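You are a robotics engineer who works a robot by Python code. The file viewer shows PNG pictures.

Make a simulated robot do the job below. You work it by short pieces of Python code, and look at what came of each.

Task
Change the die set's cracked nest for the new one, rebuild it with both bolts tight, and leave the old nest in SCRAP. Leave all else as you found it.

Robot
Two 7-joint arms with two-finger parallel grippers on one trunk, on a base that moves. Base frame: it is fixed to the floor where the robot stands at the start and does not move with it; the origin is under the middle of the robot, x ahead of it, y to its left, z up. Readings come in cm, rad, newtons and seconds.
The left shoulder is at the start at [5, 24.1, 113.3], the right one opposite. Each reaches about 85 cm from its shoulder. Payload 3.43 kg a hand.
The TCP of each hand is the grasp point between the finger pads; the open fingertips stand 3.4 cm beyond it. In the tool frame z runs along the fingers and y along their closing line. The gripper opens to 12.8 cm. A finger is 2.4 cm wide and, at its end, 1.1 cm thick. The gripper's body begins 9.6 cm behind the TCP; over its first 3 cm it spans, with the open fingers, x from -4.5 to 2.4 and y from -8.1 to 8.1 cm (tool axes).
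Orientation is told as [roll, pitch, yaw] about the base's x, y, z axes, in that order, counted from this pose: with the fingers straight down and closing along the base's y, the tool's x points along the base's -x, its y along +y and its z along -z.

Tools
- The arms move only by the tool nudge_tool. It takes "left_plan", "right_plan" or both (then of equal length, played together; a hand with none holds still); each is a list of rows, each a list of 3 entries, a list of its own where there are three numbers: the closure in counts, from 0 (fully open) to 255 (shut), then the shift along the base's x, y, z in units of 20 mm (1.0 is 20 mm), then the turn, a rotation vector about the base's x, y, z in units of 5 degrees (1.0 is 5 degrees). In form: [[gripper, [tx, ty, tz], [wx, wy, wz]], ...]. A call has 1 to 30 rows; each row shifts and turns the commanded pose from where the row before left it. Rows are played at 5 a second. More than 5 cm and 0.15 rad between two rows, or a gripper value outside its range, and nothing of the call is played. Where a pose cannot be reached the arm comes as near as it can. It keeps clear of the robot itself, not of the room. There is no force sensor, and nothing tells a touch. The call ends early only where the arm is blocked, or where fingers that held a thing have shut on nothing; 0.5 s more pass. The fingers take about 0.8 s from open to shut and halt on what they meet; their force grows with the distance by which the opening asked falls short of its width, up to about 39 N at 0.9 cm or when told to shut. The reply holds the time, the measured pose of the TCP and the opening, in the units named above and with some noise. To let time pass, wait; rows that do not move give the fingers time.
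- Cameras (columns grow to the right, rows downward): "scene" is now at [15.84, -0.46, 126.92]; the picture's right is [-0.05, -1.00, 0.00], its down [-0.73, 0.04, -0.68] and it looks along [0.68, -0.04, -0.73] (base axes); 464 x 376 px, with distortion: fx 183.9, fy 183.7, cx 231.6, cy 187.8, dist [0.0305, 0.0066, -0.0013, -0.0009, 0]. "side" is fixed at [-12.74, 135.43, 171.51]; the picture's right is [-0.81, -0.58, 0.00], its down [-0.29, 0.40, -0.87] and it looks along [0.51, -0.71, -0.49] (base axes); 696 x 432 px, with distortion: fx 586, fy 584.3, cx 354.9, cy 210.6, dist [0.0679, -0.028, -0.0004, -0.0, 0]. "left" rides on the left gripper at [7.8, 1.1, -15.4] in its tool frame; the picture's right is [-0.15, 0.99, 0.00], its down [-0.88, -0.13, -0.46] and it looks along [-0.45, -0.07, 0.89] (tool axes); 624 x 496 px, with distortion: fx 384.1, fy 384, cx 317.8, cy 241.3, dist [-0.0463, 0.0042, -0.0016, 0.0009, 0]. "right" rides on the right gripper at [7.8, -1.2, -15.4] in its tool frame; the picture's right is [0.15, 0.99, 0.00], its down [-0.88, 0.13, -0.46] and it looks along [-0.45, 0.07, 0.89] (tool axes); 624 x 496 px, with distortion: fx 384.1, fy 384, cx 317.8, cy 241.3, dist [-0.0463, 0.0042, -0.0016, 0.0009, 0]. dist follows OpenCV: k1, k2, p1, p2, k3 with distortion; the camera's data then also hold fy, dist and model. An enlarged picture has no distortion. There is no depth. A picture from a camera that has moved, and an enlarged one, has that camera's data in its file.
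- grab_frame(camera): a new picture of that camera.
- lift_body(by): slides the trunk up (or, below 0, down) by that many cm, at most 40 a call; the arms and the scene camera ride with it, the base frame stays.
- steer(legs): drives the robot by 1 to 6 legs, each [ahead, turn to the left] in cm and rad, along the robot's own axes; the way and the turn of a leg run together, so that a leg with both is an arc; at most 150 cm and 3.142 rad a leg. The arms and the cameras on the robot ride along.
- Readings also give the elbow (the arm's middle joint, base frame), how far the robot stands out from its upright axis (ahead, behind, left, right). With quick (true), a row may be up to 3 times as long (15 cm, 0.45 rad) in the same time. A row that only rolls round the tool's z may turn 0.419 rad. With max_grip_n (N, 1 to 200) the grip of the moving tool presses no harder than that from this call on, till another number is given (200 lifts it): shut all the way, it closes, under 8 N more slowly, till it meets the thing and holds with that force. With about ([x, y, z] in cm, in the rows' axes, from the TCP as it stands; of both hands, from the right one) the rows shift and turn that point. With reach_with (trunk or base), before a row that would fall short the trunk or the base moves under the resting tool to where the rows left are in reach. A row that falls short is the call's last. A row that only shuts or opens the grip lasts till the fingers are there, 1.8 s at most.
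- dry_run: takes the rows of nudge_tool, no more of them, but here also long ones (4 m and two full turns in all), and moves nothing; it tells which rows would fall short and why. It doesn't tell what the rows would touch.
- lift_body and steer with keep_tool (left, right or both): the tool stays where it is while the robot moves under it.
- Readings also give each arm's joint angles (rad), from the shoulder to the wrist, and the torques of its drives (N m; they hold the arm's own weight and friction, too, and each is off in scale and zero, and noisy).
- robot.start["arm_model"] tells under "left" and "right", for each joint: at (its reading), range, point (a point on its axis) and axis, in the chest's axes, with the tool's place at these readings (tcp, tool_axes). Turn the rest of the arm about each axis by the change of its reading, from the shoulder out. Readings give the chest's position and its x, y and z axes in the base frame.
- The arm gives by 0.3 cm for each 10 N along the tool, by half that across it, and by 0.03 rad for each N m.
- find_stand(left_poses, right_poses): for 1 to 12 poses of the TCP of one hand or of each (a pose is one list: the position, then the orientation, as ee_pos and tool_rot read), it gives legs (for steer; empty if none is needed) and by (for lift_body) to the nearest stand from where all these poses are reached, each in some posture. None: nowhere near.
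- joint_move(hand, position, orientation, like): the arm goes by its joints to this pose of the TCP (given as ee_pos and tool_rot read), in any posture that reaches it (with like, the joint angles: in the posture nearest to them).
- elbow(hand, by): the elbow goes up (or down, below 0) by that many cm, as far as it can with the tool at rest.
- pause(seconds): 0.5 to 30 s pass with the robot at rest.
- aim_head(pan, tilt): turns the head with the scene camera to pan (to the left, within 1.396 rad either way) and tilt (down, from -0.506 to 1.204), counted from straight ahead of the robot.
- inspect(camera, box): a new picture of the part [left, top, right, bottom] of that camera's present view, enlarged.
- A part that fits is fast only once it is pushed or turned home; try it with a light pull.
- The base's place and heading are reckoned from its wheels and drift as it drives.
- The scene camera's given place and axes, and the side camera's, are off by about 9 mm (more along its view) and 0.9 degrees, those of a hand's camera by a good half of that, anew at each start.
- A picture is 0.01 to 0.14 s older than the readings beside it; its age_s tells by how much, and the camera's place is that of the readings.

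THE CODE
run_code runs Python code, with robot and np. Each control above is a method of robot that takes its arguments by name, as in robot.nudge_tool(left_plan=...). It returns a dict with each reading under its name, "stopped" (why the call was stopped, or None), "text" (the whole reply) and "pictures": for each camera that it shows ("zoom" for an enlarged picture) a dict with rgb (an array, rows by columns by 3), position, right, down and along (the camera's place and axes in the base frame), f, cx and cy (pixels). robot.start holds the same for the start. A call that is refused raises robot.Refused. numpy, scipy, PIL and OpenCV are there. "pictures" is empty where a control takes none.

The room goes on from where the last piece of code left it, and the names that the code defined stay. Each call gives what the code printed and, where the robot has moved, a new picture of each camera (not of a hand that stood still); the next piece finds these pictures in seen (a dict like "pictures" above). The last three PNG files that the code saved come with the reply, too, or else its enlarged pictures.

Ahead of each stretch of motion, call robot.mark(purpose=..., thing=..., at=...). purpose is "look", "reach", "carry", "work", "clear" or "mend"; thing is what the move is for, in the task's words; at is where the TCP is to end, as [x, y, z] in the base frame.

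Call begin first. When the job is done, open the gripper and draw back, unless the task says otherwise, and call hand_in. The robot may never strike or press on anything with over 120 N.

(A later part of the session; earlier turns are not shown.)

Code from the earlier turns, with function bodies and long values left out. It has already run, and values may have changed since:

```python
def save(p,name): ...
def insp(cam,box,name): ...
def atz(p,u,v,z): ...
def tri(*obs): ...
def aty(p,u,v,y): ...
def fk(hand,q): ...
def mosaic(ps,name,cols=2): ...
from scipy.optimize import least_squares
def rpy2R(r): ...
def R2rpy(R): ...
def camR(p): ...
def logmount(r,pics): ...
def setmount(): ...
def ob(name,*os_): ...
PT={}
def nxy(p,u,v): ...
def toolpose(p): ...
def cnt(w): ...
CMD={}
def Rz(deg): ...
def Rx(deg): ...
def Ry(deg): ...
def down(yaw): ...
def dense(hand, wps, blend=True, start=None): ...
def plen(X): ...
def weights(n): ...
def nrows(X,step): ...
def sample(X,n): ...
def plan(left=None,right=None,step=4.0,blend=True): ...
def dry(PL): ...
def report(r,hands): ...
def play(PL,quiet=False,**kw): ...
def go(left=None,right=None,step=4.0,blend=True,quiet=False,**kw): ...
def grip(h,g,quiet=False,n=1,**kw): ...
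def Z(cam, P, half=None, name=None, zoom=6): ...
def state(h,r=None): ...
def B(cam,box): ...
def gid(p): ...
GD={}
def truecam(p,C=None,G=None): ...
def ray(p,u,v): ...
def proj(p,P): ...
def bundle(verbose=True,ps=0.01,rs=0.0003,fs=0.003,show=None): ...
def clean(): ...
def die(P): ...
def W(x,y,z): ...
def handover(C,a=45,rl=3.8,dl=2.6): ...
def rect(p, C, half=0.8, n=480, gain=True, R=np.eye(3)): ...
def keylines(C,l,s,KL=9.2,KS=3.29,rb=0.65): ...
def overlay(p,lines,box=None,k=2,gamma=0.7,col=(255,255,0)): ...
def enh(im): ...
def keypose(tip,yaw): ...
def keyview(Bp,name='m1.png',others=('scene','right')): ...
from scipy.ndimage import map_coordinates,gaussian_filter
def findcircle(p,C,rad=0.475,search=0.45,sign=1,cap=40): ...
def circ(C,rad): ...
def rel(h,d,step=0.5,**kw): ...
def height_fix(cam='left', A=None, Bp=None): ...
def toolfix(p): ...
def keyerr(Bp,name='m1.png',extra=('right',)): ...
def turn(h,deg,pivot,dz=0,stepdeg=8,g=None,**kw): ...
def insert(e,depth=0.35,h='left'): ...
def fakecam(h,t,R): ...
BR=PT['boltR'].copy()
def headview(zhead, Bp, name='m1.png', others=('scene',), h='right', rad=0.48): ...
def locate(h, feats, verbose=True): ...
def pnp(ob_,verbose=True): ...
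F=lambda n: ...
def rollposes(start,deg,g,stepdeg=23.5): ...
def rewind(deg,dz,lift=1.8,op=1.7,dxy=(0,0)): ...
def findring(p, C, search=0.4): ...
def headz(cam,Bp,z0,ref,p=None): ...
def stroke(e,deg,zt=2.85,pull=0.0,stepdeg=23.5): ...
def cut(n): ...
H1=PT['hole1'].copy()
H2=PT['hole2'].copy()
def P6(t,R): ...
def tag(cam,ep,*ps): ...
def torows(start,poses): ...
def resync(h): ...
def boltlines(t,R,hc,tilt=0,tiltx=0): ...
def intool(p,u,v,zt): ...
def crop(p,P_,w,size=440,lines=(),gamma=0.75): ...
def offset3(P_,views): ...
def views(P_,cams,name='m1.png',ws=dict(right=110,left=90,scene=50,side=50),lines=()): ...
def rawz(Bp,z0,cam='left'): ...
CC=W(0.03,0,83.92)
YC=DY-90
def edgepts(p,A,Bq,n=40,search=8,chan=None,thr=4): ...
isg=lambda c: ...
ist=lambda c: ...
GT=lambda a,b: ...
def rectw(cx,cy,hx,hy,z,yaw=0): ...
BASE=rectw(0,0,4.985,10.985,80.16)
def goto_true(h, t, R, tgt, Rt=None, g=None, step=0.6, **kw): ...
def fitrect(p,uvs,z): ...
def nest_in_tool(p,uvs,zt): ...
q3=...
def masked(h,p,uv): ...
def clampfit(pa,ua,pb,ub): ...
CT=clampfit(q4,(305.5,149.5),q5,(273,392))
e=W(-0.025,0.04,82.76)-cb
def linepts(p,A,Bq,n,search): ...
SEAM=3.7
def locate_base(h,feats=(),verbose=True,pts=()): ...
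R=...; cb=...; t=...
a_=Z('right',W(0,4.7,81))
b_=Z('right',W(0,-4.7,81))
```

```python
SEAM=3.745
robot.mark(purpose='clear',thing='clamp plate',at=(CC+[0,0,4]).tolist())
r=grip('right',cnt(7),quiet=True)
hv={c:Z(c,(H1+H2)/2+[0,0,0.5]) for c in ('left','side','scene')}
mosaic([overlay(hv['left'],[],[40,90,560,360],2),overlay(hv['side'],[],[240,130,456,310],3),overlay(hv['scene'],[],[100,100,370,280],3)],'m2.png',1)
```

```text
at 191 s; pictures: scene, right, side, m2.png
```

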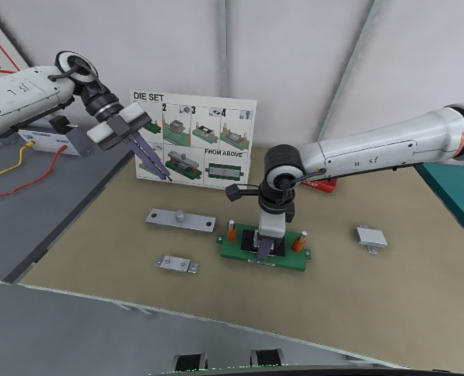

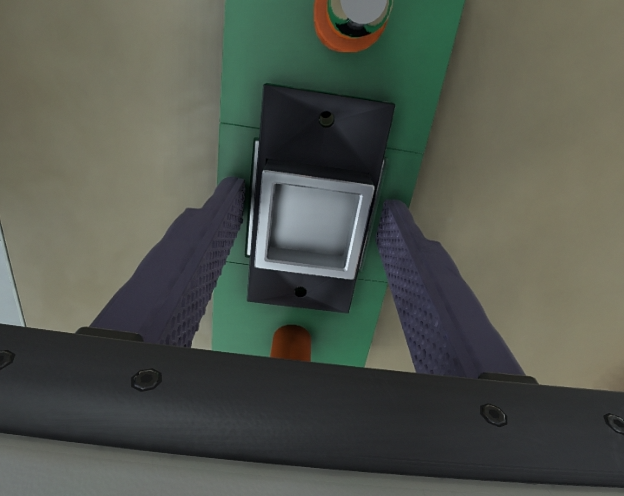

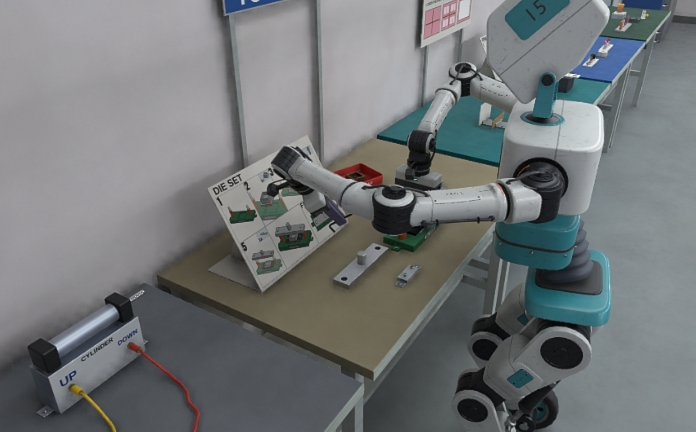

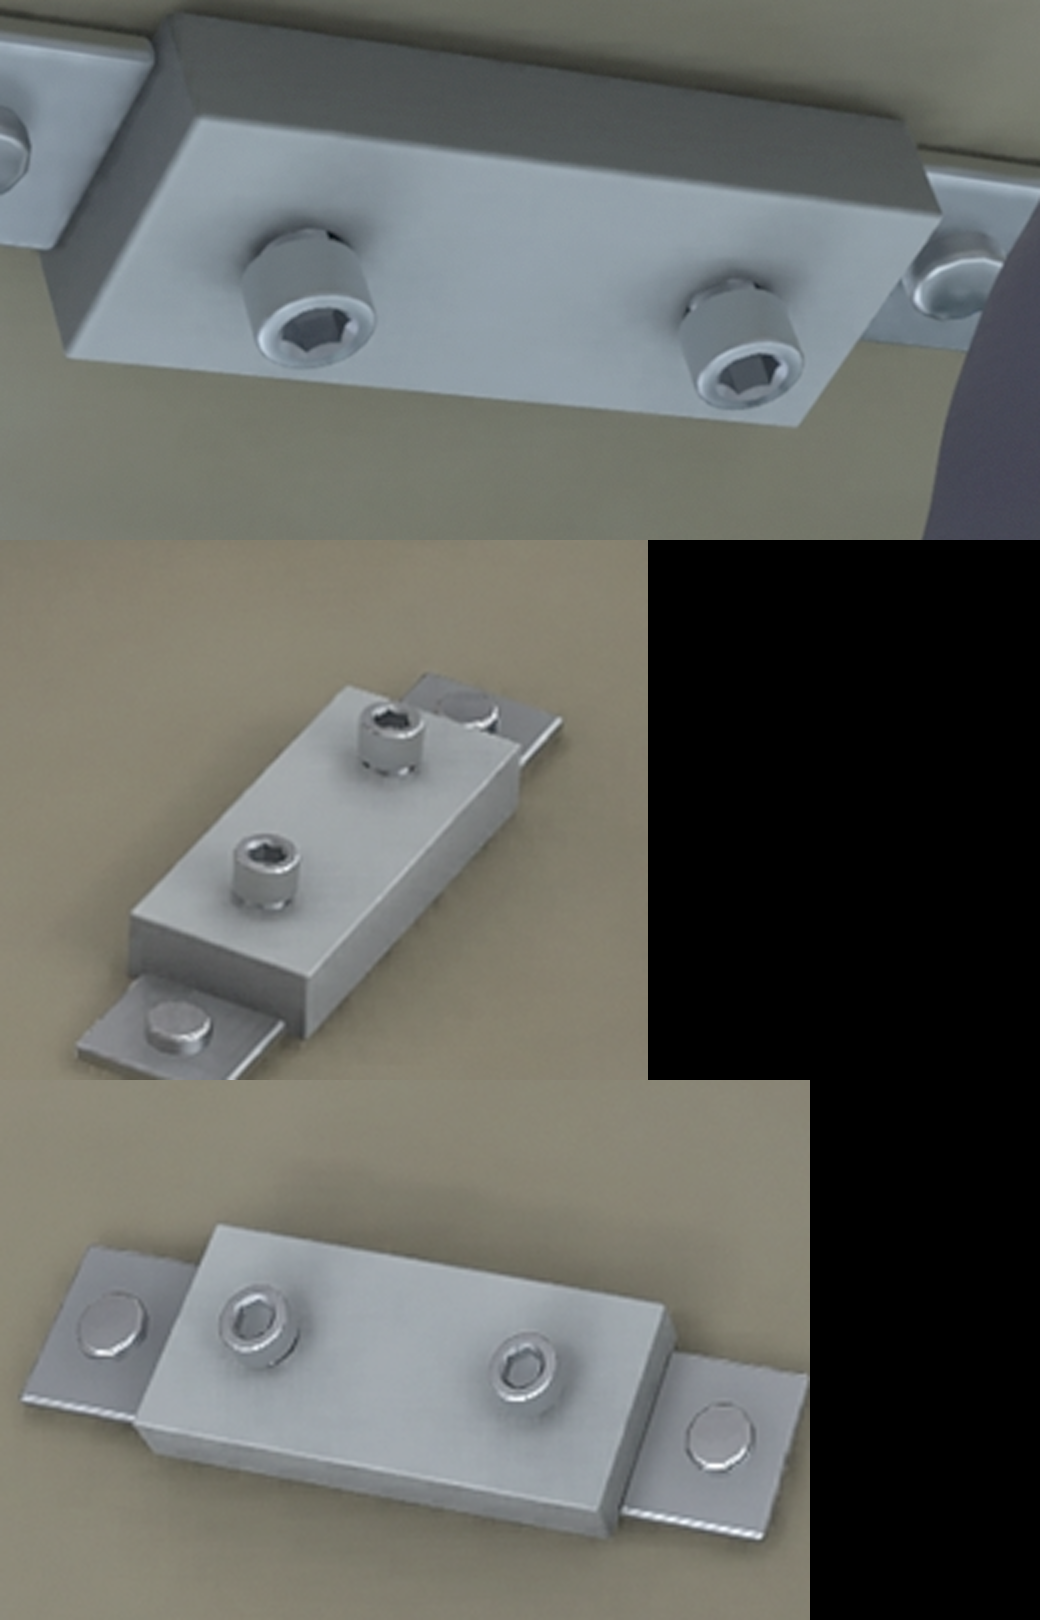

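```python
def un(u,v,box,k,dv=0): return np.array([(u+0.5)/k-0.5+box[0],(v-dv+0.5)/k-0.5+box[1]])
bx={'left':([40,90],2,0),'side':([240,130],3,540),'scene':([100,100],3,1080)}
pk_={'left':[(942,215),(200,116),(750,375),(317,331)],'side':[(348,685),(131,912),(392,719),(267,852)],'scene':[(663,1305),(219,1224),(523,1367),(253,1319)]}
for c in hv: pnp([(hv[c],PT[n],un(*pk_[c][i],*bx[c])) for i,n in enumerate(('hc1','hc2'))]) if c=='left' else None
heads=[]
for j in (2,3):
    def res(X): return np.concatenate([proj(hv[c],X)-(proj(hv[c],PT['hc1'])+proj(hv[c],PT['hc2']))/2-(un(*pk_[c][j],*bx[c])-(un(*pk_[c][0],*bx[c])+un(*pk_[c][1],*bx[c]))/2) for c in hv])
    s=least_squares(res,H1+[0,0,1]); heads.append(s.x); print(s.x,s.x-(H1,H2)[j-2],s.fun.round(1))
HB1,HB2=heads
robot.mark(purpose='reach',thing='first bolt in the bolt block',at=(HB1+[0,0,2.85]).tolist())
p0=CMD['right'][0].copy()
PL=plan(right=[(p0+[0,0,4],None),([53,2,89],down(-60),cnt(5)),([50.5,14,87.5],down(-5),cnt(2.4)),(HB1+[0,0,6],down(15),cnt(2)),(HB1+[0,0,2.85],None)],step=4.2,blend=1.5)
r=dry(PL)
if 'every row' in r['text']:
    r=play(PL)
    e=headview(HB1[2],HB1,'m1.png',others=('left',))
```

```text
fix [ 0.097 -0.05  -0.006 -0.    -0.001  0.001] q [] res [ 0.3  0.1 -0.1 -0.1]
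[50.0214 19.7248 79.9999] [-0.0121 -0.0229  0.7944] [-0.  -0.2  0.3 -0.3 -0.2 -0. ]
[49.7682 23.7819 80.0053] [-0.0251  0.048   0.7957] [-0.1 -0.1  0.4 -0.   0.  -0.3]
16 rows; every row is in reach
right pos [49.98 19.8  83.08] rpy [-0.07  0.13 14.79] | off [-0.04  0.07  0.23] [-0.1   0.11 -0.21] | open 2.17 
   q [1.646, -0.136, -1.848, 1.583, -1.494, 1.283, -1.426] tau [13.47, 0.1, 5.23, -0.64, 0.16, 0.13, 0.01]
   t 195.0 chest [20.5, 0.11, 113.2]
head [50.084 19.99  80.   ] q 0.39 in tool [-0.154  0.162  3.08 ] | at tool z 3.0: [-0.121  0.157  3.   ]
at 195 s; pictures: scene, right, side, m1.png
```

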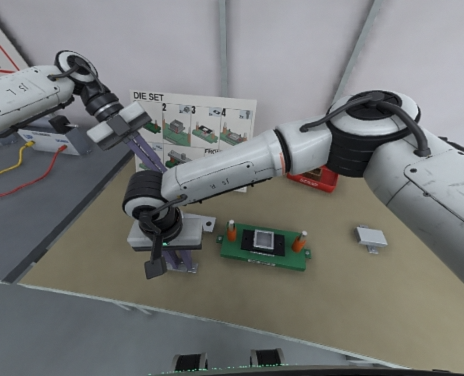

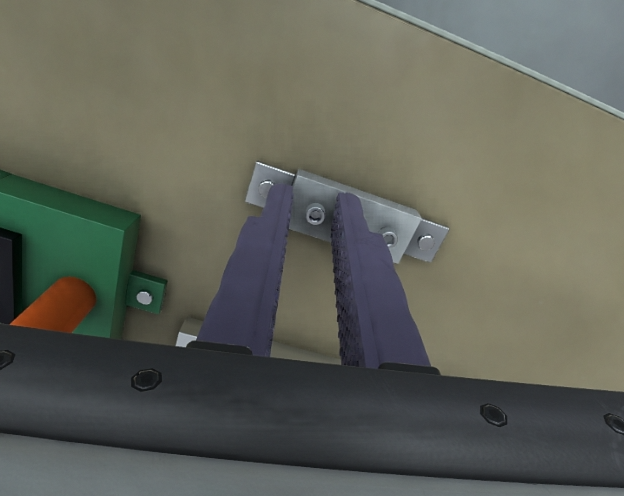

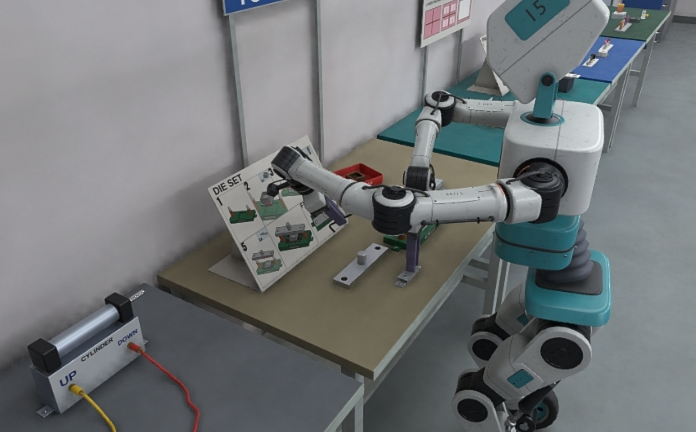

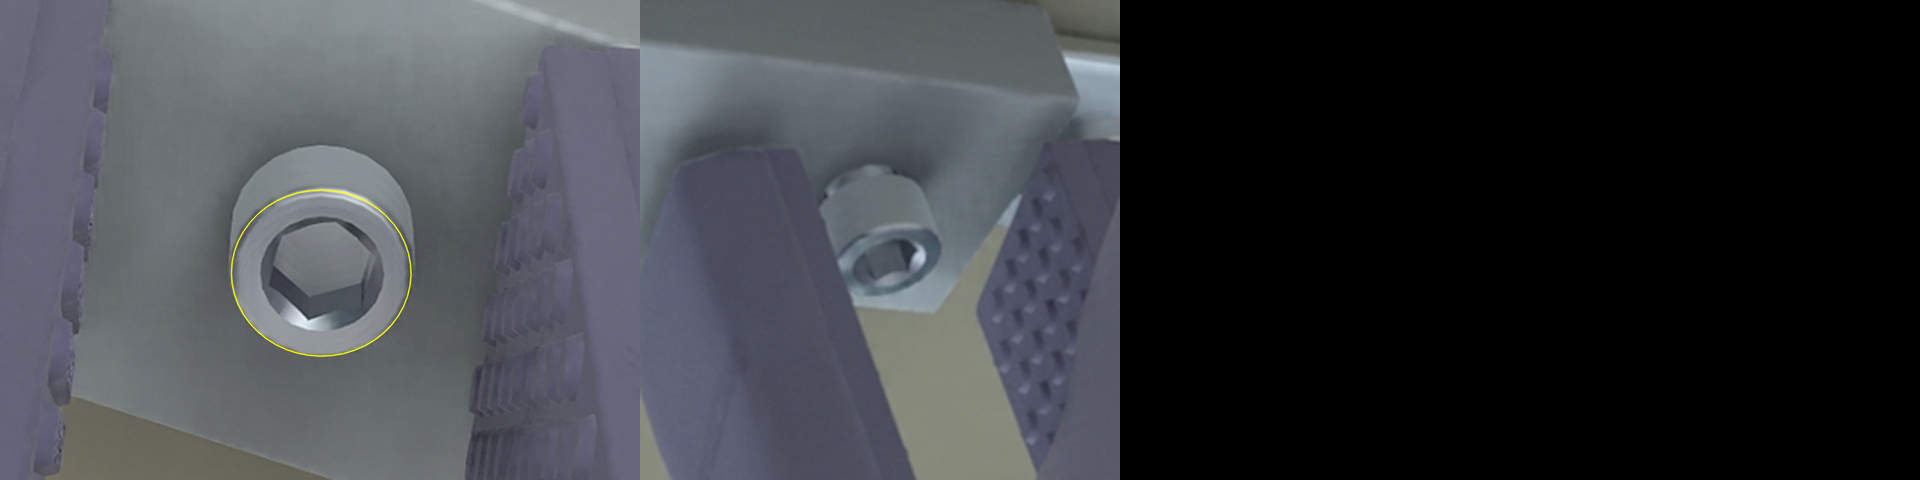

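```python
t,R=locate('right',[F('tabL'),(HB1,0.48,1)]); e=HB1-t; print(t,e,R.T@e)
p1=CMD['right'][0]+[e[0],e[1],e[2]+2.85]
r=play({'right':[(p1,CMD['right'][1],cnt(1.7))]},quiet=True)
t,R=locate('right',[F('tabL'),(HB1,0.48,1)]); e=HB1-t; print(t,e,R.T@e)
p1=CMD['right'][0]+[e[0],e[1],0]
r=play({'right':([(p1,CMD['right'][1],cnt(1.7))] if np.hypot(*e[:2])>0.04 else [])+[(p1 if np.hypot(*e[:2])>0.04 else CMD['right'][0],CMD['right'][1],255)]})
t,R=locate('right',[F('tabL'),(HB2,0.48,1)]); print(t,R.T@(HB1-t))
y1=Z('right',HB1); HZ=t[2]-HB1[2]
mosaic([crop(y1,HB1-[0,0,0.6],110,lines=boltlines(t,R,[0,0,HZ])[0]),crop(Z('left',HB1),HB1,90)],'m1.png')
```

```text
fix [ 0.007 -0.241 -0.162 -0.001 -0.     0.003] q [np.float64(0.55), np.float64(0.38)] res [ 0.4  0.5 -0.4 -0.5]
[49.9844 19.5674 82.9182] [ 0.037   0.1574 -2.9183] [-0.0832  0.1481  2.9179]
fix [ 0.022 -0.266 -0.135 -0.001 -0.     0.002] q [np.float64(0.54), np.float64(0.37)] res [ 0.4  0.4 -0.4 -0.4]
[50.0575 19.7034 82.8005] [-0.0361  0.0214 -2.8006] [0.0283 0.0351 2.8005]
right pos [50.   19.96 82.85] rpy [ 0.    0.05 14.78] | off [-0.02  0.06  0.07] [-0.01  0.05 -0.22] | open 0.85 
   q [1.641, -0.143, -1.85, 1.571, -1.496, 1.283, -1.431] tau [12.68, 0.04, 4.76, -0.25, 0.11, 0.03, 0.07]
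   t 196.6 chest [20.5, 0.11, 113.2]
fix [ 0.007 -0.099  0.025 -0.    -0.    -0.   ] q [np.float64(0.59)] res [-0.1 -0. ]
[50.0108 19.8554 82.8783] [ 0.0208 -0.1278  2.8785]
at 197 s; pictures: scene, right, side, m1.png
```

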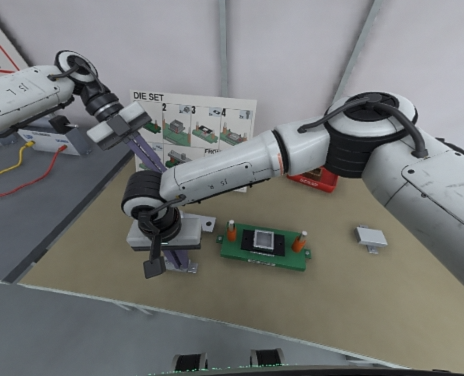

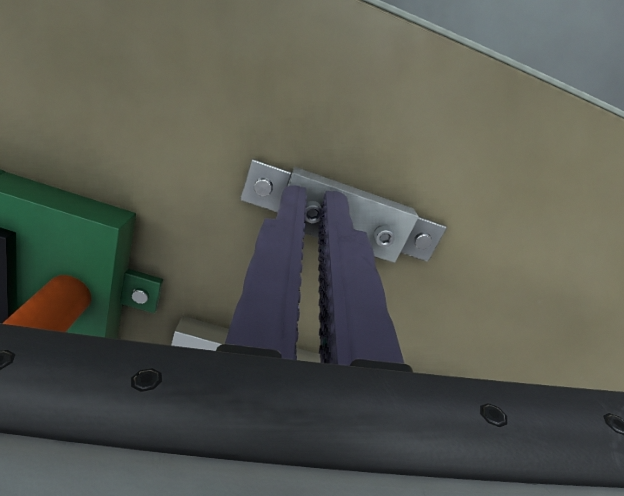

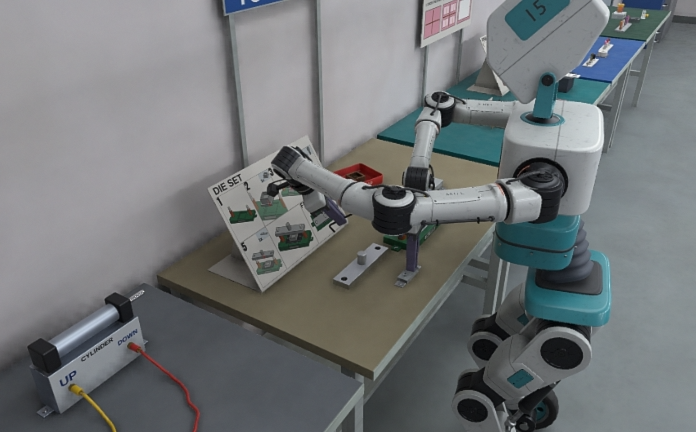

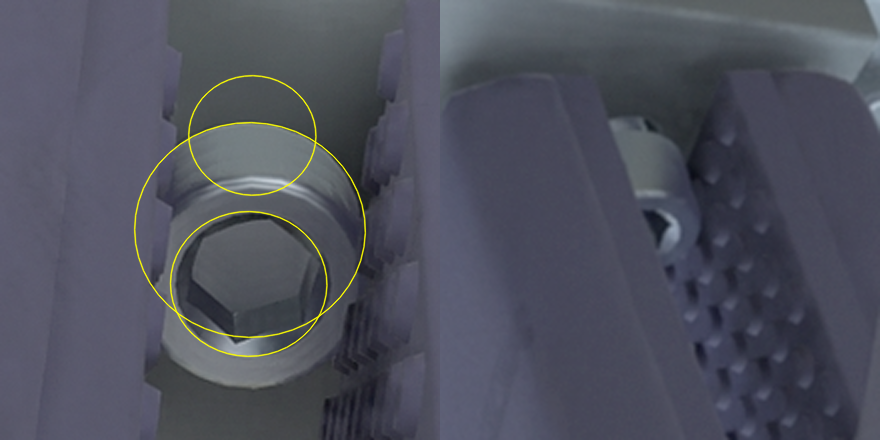

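```python
TR3=W(0.01,-4.695,81.0);TL3=W(0.01,4.695,81.0)
robot.mark(purpose='carry',thing='first bolt to the right hole of the die set',at=(TR3+[0,0,3.85]).tolist())
p0=CMD['right'][0].copy()
PL=plan(right=[(p0+[0,0,3.0],None),([50.8,12,87.6],down(32)),([54.5,-1,88.3],down(65)),(TR3+[0,0,7.5],down(80)),(TR3+[0,0,5.1],None)],step=2.8,blend=1.2)
r=dry(PL)
def boltview(Hp,name='m1.png',zt=2.82):
    t,R=locate_base('right'); y=Z('right',t+R@np.array([0,0,4.0]))
    c,q=findring(y,t+R@np.array([0,0,zt]),0.2); hc=R.T@(c-t)
    lines,tip=boltlines(t,R,hc)
    print('head in tool',hc.round(3),'q %.2f'%q,'tip',die(tip).round(3),'hole-tip',(Hp-tip).round(3))
    mosaic([crop(y,t+R@np.array([0,0,4.0]),120,600,lines+[circ(Hp,0.35)],0.55),crop(Z('left',tip),tip,110,600)],name); return Hp-tip
if 'every row' in r['text']:
    r=play(PL)
    e=boltview(TR3)
```

```text
16 rows; every row is in reach
right pos [60.25 -4.4  86.07] rpy [ 0.11  0.03 79.72] | off [-0.21 -0.05 -0.03] [-0.01  0.12 -0.28] | open 0.85 
   q [1.735, 0.73, -1.88, 2.114, -1.567, 1.339, -2.892] tau [11.99, -0.2, 4.41, 0.18, -0.05, -0.13, 0.02]
   t 200.3 chest [20.5, 0.11, 113.2]
fix [ 0.047 -0.015 -0.078 -0.    -0.     0.002] pts [44  1 54  0  2 20] med 0.14 feat []
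head in tool [0.051 0.009 2.82 ] q 0.30 tip [-0.198 -4.808 81.367] hole-tip [ 0.201  0.125 -0.367]
at 200 s; pictures: scene, right, side, m1.png
```

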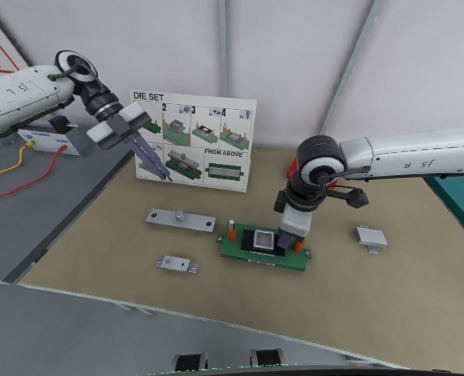

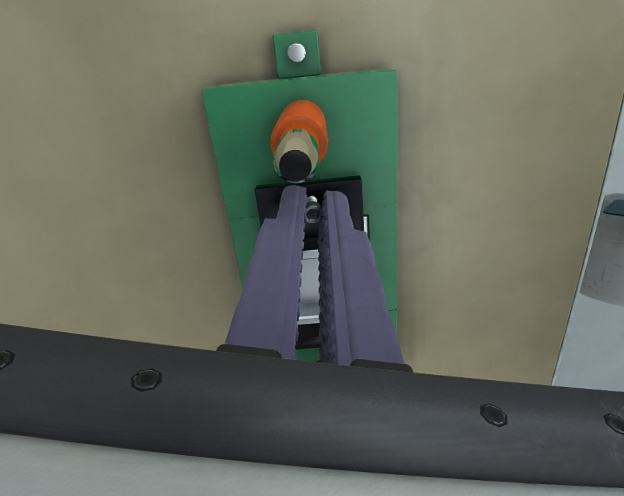

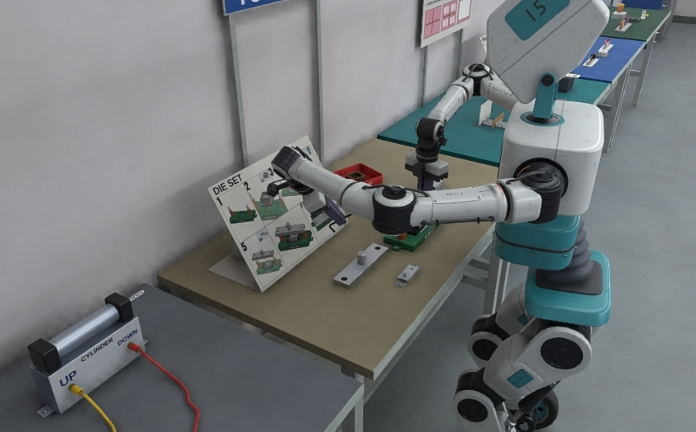

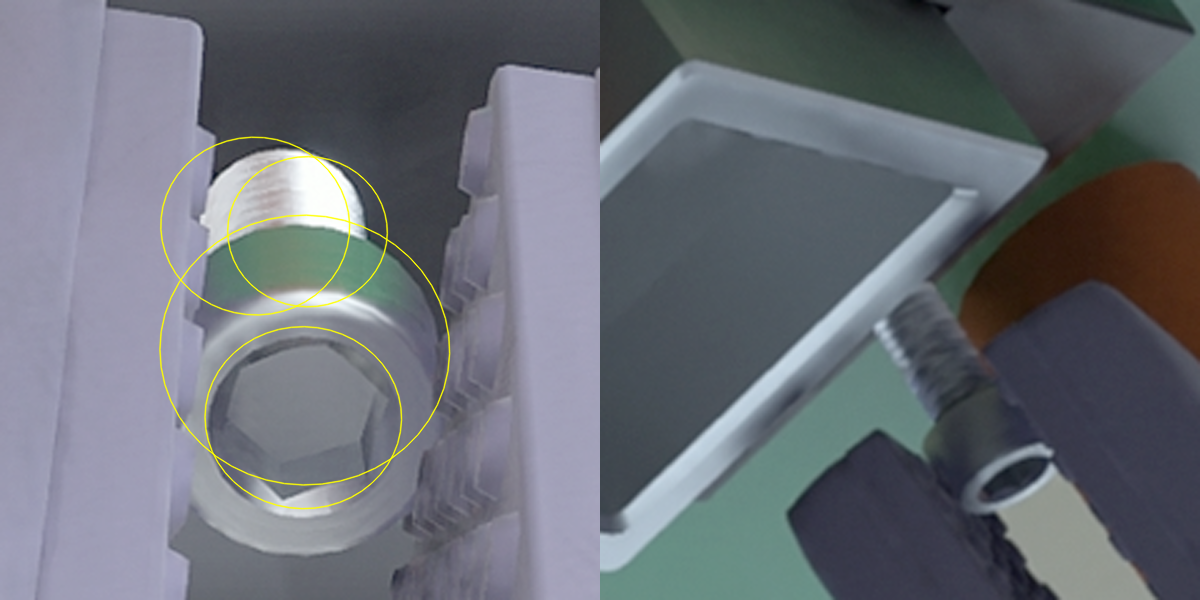

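```python
r=rel('right',[0.148,0.15,-0.18])
def boltview(Hp,hc,tilt=0,tiltx=0,name='m1.png'):
    t,R=locate_base('right'); y=Z('right',t+R@np.array([0,0,4.0]))
    lines,tip=boltlines(t,R,hc,tilt,tiltx)
    print('tool',die(t).round(3),'tip',die(tip).round(3),'hole-tip',(Hp-tip).round(3))
    mosaic([crop(y,t+R@np.array([0,0,4.0]),120,600,lines+[circ(Hp,0.35)],0.45),crop(Z('left',tip),tip,110,600)],name); return Hp-tip
HCt=np.array([0.02,0.005,2.82])
e=boltview(TR3,HCt,0.6,2.5)
```

```text
right pos [60.42 -4.16 85.85] rpy [ 0.12  0.08 79.8 ] | off [-0.2   0.04 -0.07] [-0.05  0.13 -0.2 ] | open 0.85 
   q [1.73, 0.723, -1.88, 2.105, -1.569, 1.335, -2.894] tau [12.1, -1.02, 4.34, -0.09, -0.11, -0.06, 0.05]
   t 200.8 chest [20.5, 0.11, 113.2]
fix [ 0.019 -0.082 -0.033 -0.001 -0.     0.   ] pts [43  3 57  0  3 20] med 0.13 feat []
tool [-0.013 -4.603 85.813] tip [ 0.039 -4.665 81.194] hole-tip [-0.027 -0.031 -0.194]
at 201 s; pictures: scene, side, m1.png
```

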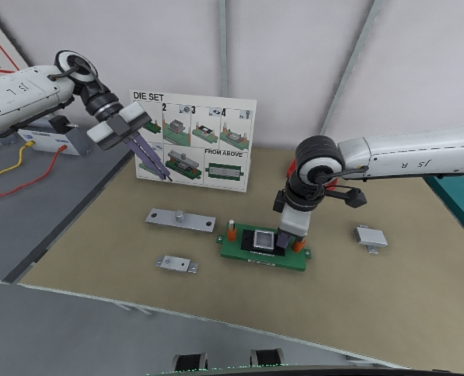

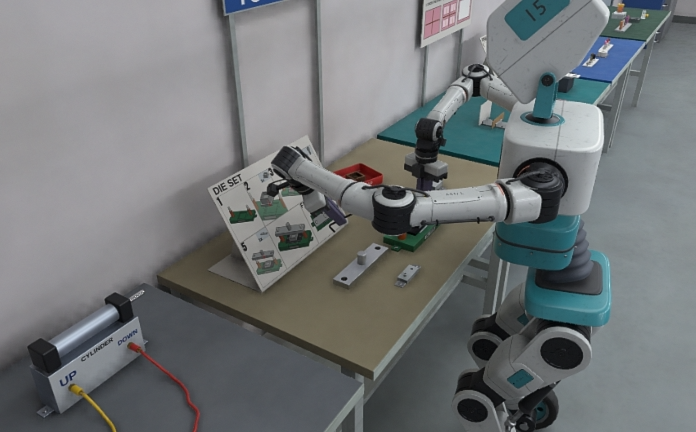

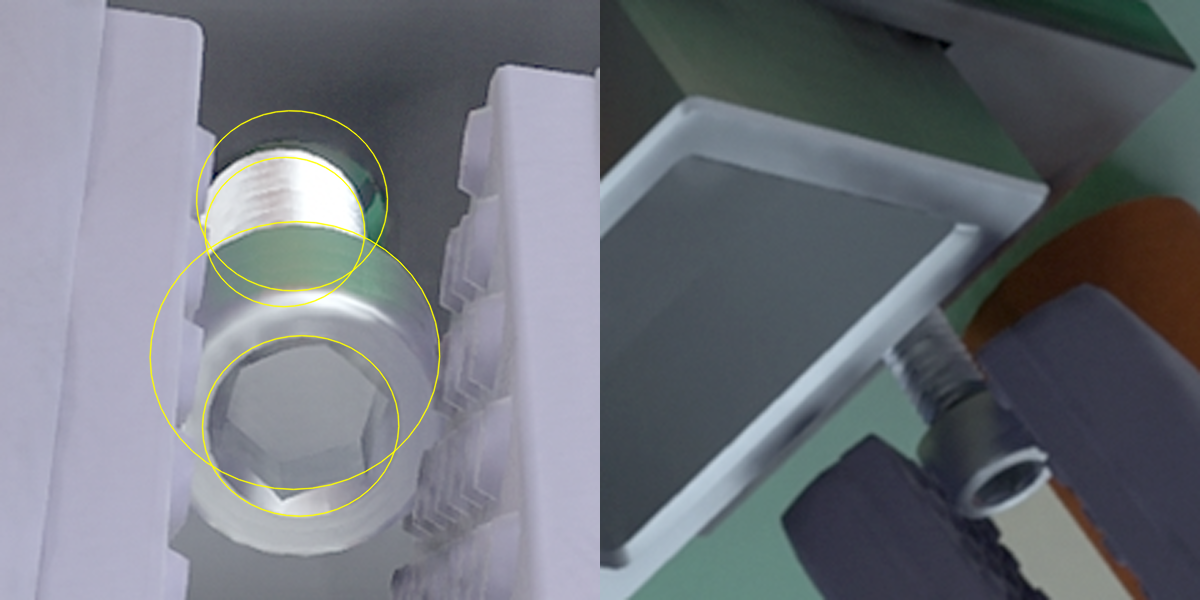

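```python
t,R=locate_base('right',[F('tabR')]); print(die(t))
y=Z('right',W(0,-5.5,81),zoom=3); yl=Z('left',W(0,4.7,81))
t,R=locate('right',[F('tabR'),F('postR')]); print(die(t))
t,R=locate_base('right',[F('tabR')])
mosaic([overlay(y,[rectw(0.01,0,2.95,5.82,80.99),circ(TR3,0.35),np.array([W(-5,-SEAM,80.2),W(5,-SEAM,80.2)])],k=2,gamma=0.5)],'m2.png',1)
```

```text
fix [ 0.018 -0.09  -0.022 -0.001  0.    -0.   ] pts [43  3 58  0  3 22] med 0.17 feat [array([ 0.1, -1.1])]
[-0.0134 -4.613  85.8235]
fix [ 0.074 -0.118 -0.034 -0.     0.002 -0.001] q [np.float64(0.66), np.float64(0.55)] res [ 0.6  0.  -0.4 -0.1]
[ 0.0121 -4.6293 85.8163]
fix [ 0.017 -0.094 -0.024 -0.001 -0.    -0.   ] pts [43  3 57  0  3 19] med 0.17 feat [array([ 0.2, -0.8])]
at 201 s; pictures: m2.png
```

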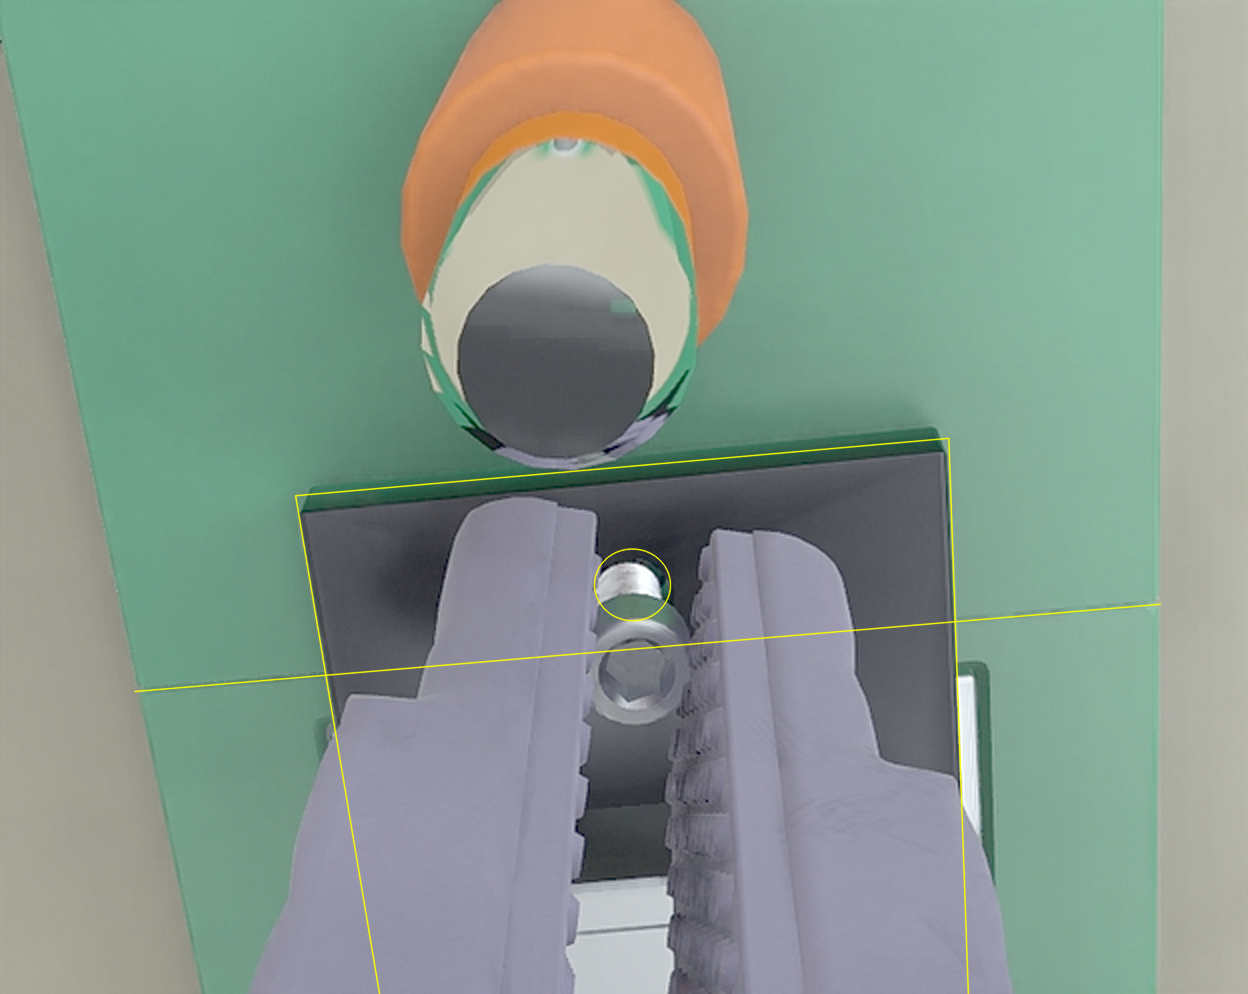

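```python
p0=CMD['right'][0].copy();Rk=CMD['right'][1]
r=play({'right':[(p0+d_,Rk,255) for d_ in ([0,0.06,-0.15],[0,0.06,-0.45],[-0.01,0,-0.68],[-0.02,-0.04,-0.78])]})
e=boltview(TR3,HCt,0.6,2.5)
```

```text
right pos [60.44 -4.29 85.26] rpy [ 0.13 -0.09 79.69] | off [-0.16 -0.05  0.12] [ 0.11  0.12 -0.31] | open 0.85 
   q [1.714, 0.723, -1.888, 2.1, -1.587, 1.323, -2.896] tau [11.99, 0.07, 4.26, -0.1, -0.09, 0.07, 0.0]
   t 201.7 chest [20.5, 0.11, 113.2]
fix [ 0.033  0.022 -0.186 -0.001 -0.     0.001] pts [44  1 57  0  3 22] med 0.15 feat []
tool [ 0.01  -4.626 85.072] tip [ 0.064 -4.676 80.454] hole-tip [-0.052 -0.022  0.546]
at 202 s; pictures: scene, right, side, m1.png
```

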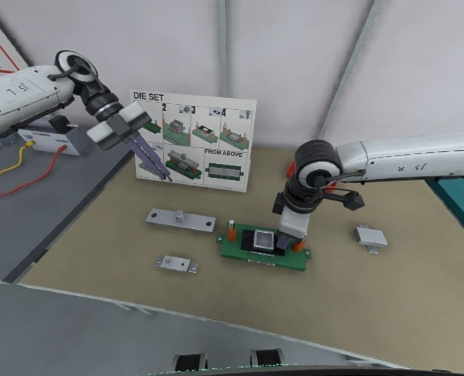

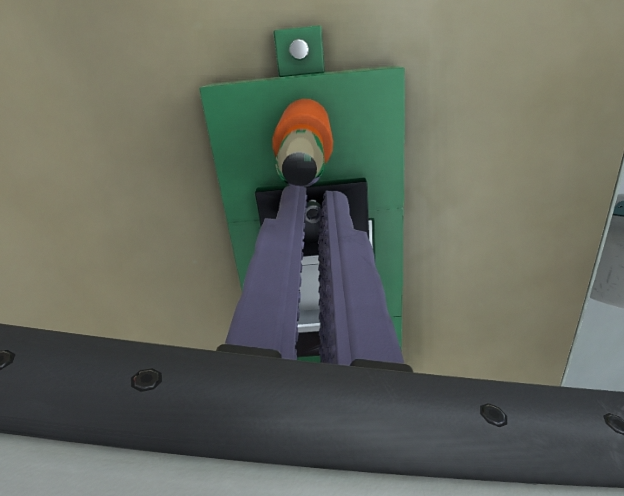

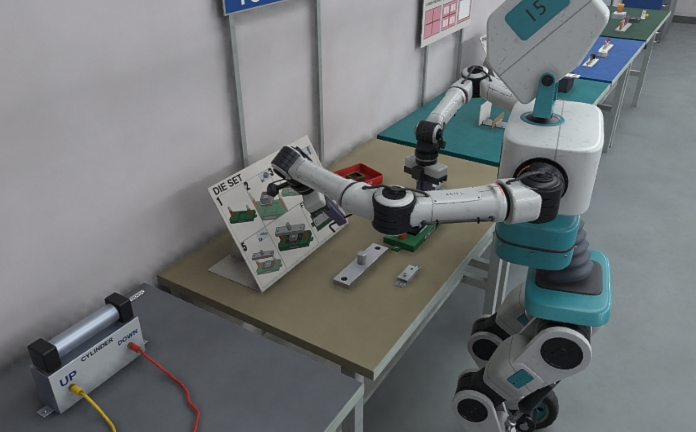

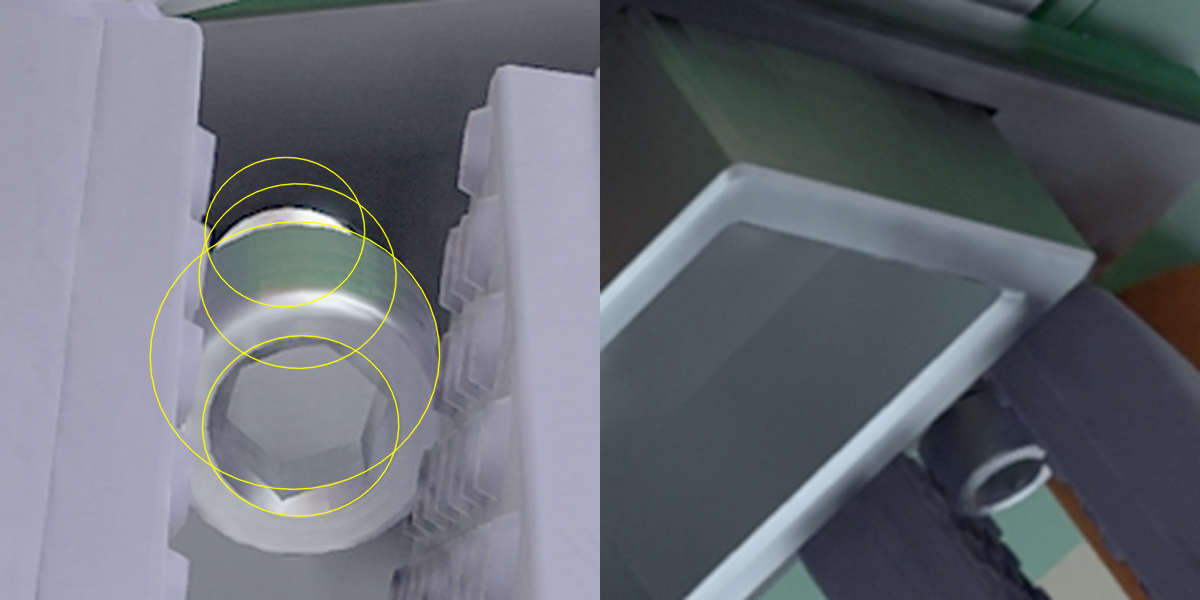

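```python
robot.mark(purpose='work',thing='screw in the right bolt',at=(BR+[0,0,2.9]).tolist())
p0=CMD['right'][0].copy();Rk=CMD['right'][1]
r=play({'right':[(p0+d_,Rk,255) for d_ in ([-0.04,-0.04,-0.15],[-0.04,-0.04,-0.4])]})
def relz(Bp,z0):
    # head height from the resting left camera, fixed on the far bolt block's corner marks and the left post
    p=Z('left',[Bp[0],Bp[1],z0]); GD.pop(gid(p),None); c,q=findring(p,[Bp[0],Bp[1],z0],0.5)
    o,_=truecam(p); d=c-o; s=((np.array(Bp[:2])-o[:2])@d[:2])/(d[:2]@d[:2]); X=o+s*d
    return np.round([X[2],np.linalg.norm(X[:2]-Bp[:2]),q],3)
t,R=locate_base('right'); print('tool',die(t),'head z',t[2]-2.82,relz(BR,82.05))
r=play({'right':rollposes(CMD['right'],-332,255,16)})
t,R=locate_base('right'); print('tool',die(t),'head z',t[2]-2.82,relz(BR,81.95))
e=headview(81.95,BR,'m1.png',others=('left',))
```

```text
right pos [60.52 -4.18 84.91] rpy [ 0.11 -0.01 79.77] | off [-0.04  0.1   0.17] [ 0.03  0.11 -0.23] | open 0.84 
   q [1.707, 0.719, -1.892, 2.098, -1.593, 1.319, -2.894] tau [10.93, -1.33, 4.09, -0.32, -0.4, -0.17, -0.02]
   t 202.3 chest [20.48, 0.1, 113.2]
fix [-0.058 -0.081 -0.136 -0.001  0.     0.001] pts [43  1 56  0  3 17] med 0.11 feat []
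tool [-0.001  -4.6174 84.7726] head z 81.95261811576383 [82.018  0.142  0.348]
right pos [60.48 -4.16 84.78] rpy [ -0.17   0.05 107.53] | off [-0.07  0.11  0.04] [-0.   -0.18 -0.47] | open 0.87 
   q [1.669, 0.728, -1.847, 2.101, -1.616, 1.354, 2.908] tau [12.07, -1.01, 4.41, 0.31, -0.05, 0.29, 0.09]
   t 207.2 chest [20.57, 0.06, 113.04]
fix [-0.045 -0.109 -0.059 -0.002 -0.001  0.004] pts [60 17 34  0  7 15] med 0.34 feat []
tool [-0.0358 -4.659  84.7055] head z 81.88548489134605 [81.955  0.064  0.026]
head [60.453 -4.395 81.95 ] q 0.38 in tool [0.078 0.001 2.756] | at tool z 3.0: [-0.022  0.013  3.   ]
at 207 s; pictures: scene, right, side, m1.png
```

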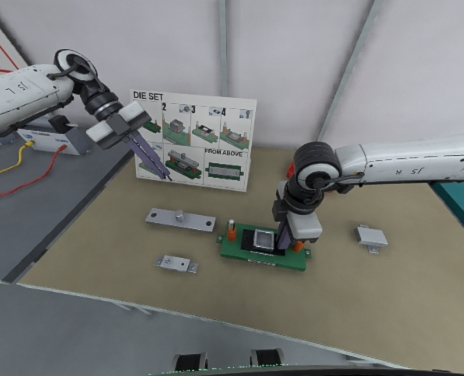

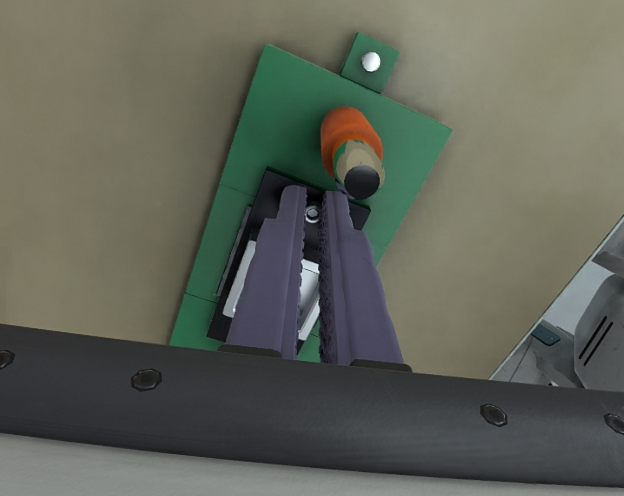

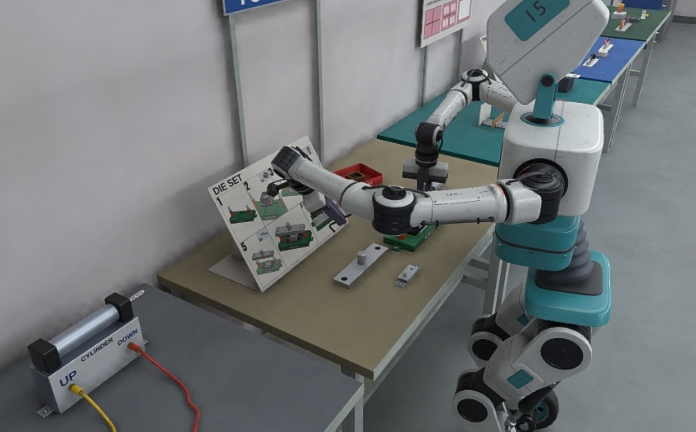

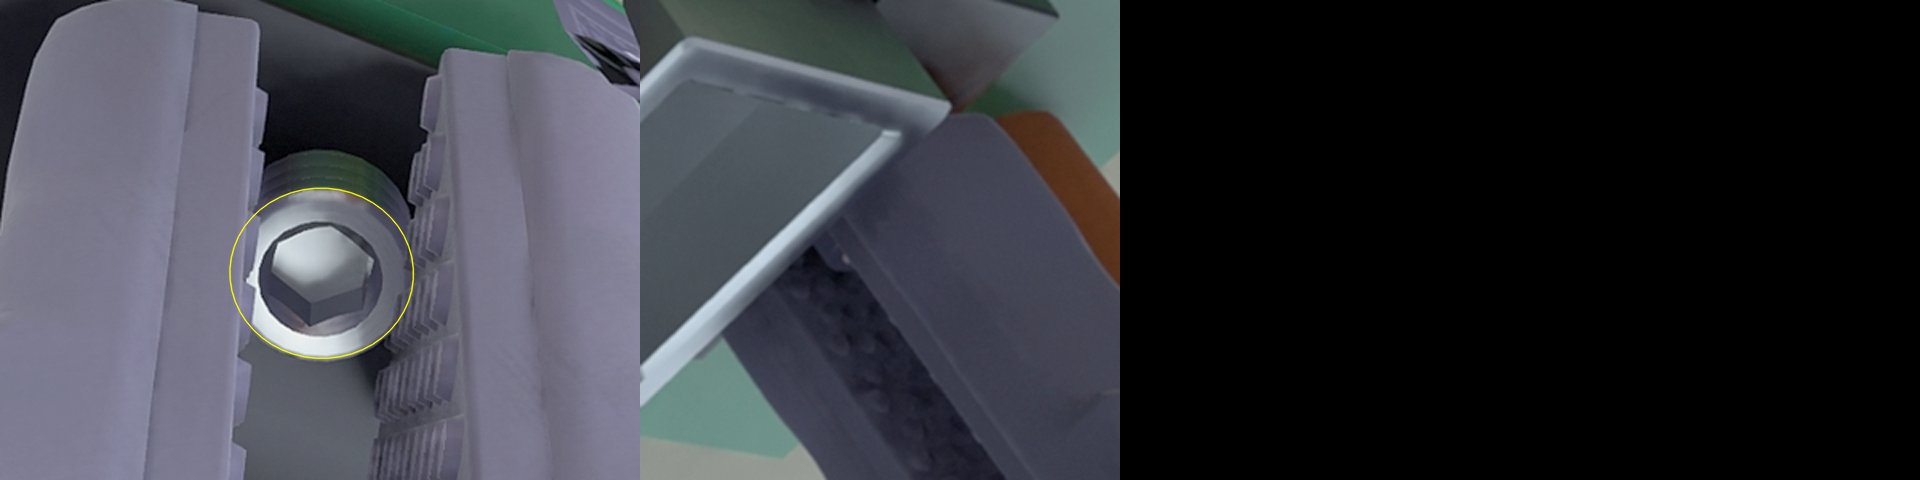

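```python
def headfix(Bp,zh,feats):
    t,R=locate_base('right',feats,verbose=False); p=Z('right',[Bp[0],Bp[1],zh]); c,q=findring(p,[Bp[0],Bp[1],zh],0.3)
    o,_=truecam(p); d=c-o; s=((np.array(Bp[:2])-o[:2])@d[:2])/(d[:2]@d[:2]); X=o+s*d
    print('expected %.3f  own camera %.3f (off axis %.3f, q %.2f)  left camera'%(zh,X[2],np.linalg.norm(X[:2]-Bp[:2]),q),relz(Bp,zh),' head-tool',(c-t).round(3))
    return c-t,[crop(p,c,110,400),crop(Z('left',c),c,100,400)]
ZH=81.94
r=rewind(332,0.1)
e,ims=headfix(BR,ZH,[F('tabR')])
assert np.hypot(*e[:2])<0.3
r=stroke(e,-332,zt=2.85,pull=-0.12); ZH-=0.092
r=rewind(332,0.03)
e,i2=headfix(BR,ZH,[F('tabR')])
mosaic(ims+i2,'m1.png',4)
```

```text
expected 81.940  own camera 81.928 (off axis 0.034, q 0.61)  left camera [81.917  0.125  0.473]  head-tool [ 0.063 -0.144 -2.788]
stroke: open 0.88 q7 2.901 tau [11.78, 0.45, 3.92, 0.19, 0.1, 1.11, 0.06] chest [20.62, 0.15, 113.35] elbow [60.4, -34.27, 112.88]
expected 81.848  own camera 81.824 (off axis 0.031, q 0.66)  left camera [81.816  0.125  0.481]  head-tool [-0.087  0.147 -2.873]
at 222 s; pictures: scene, right, side, m1.png
```

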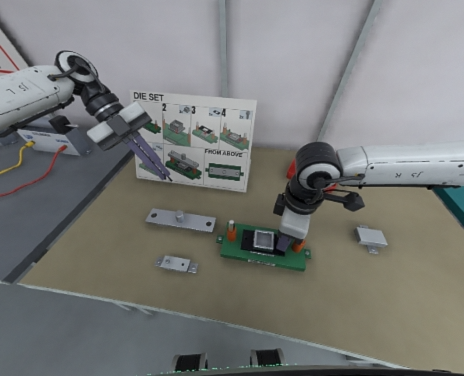

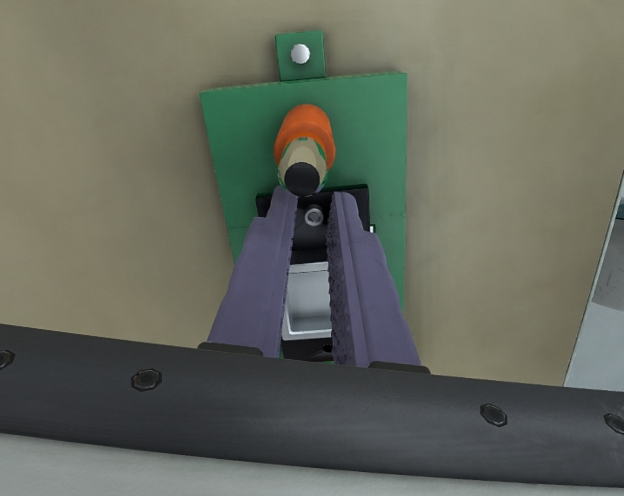

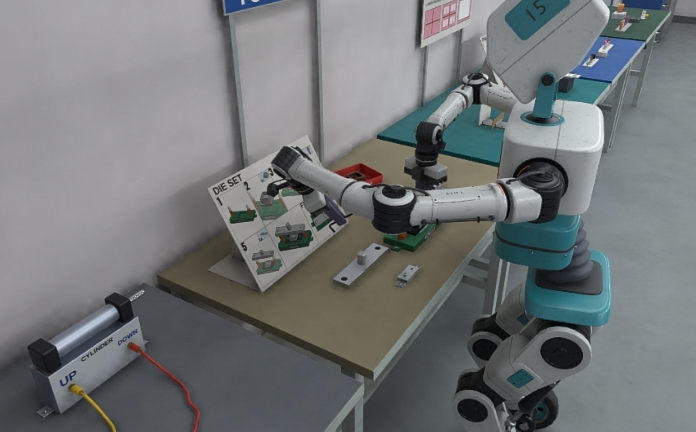

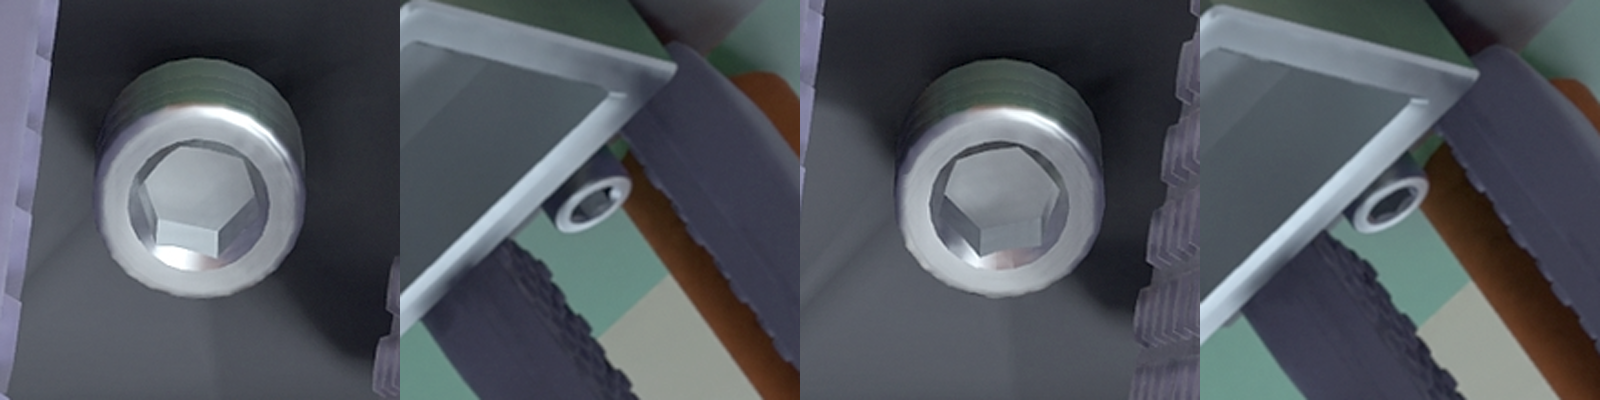

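```python
ZH=81.82
r=stroke(e,-332,zt=2.88); ZH-=0.092
r=rewind(332,0.0)
e,ims=headfix(BR,ZH,[F('tabR')])
assert np.hypot(*e[:2])<0.3
r=stroke(e,-332,zt=2.95); ZH-=0.092
robot.mark(purpose='clear',thing='right bolt',at=(BR+[0,0,6]).tolist())
r=grip('right',cnt(1.8),quiet=True)
e,i2=headfix(BR,ZH,[F('tabR')])
mosaic(ims+i2,'m1.png',4)
```

```text
stroke: open 0.79 q7 2.894 tau [12.1, -0.78, 4.36, 1.08, 1.13, 0.44, 0.07] chest [20.57, -0.01, 113.42] elbow [60.44, -33.88, 110.39]
expected 81.728  own camera 81.734 (off axis 0.032, q 0.59)  left camera [81.731  0.127  0.483]  head-tool [ 0.027 -0.02  -3.046]
stroke: open 0.83 q7 2.88 tau [11.28, -0.63, 4.94, 1.16, 0.34, -0.91, 0.05] chest [20.5, 0.1, 113.26] elbow [60.1, -34.28, 109.15]
expected 81.636  own camera 81.631 (off axis 0.035, q 0.91)  left camera [81.634  0.325  0.155]  head-tool [ 0.009 -0.065 -3.037]
at 236 s; pictures: scene, right, side, m1.png
```

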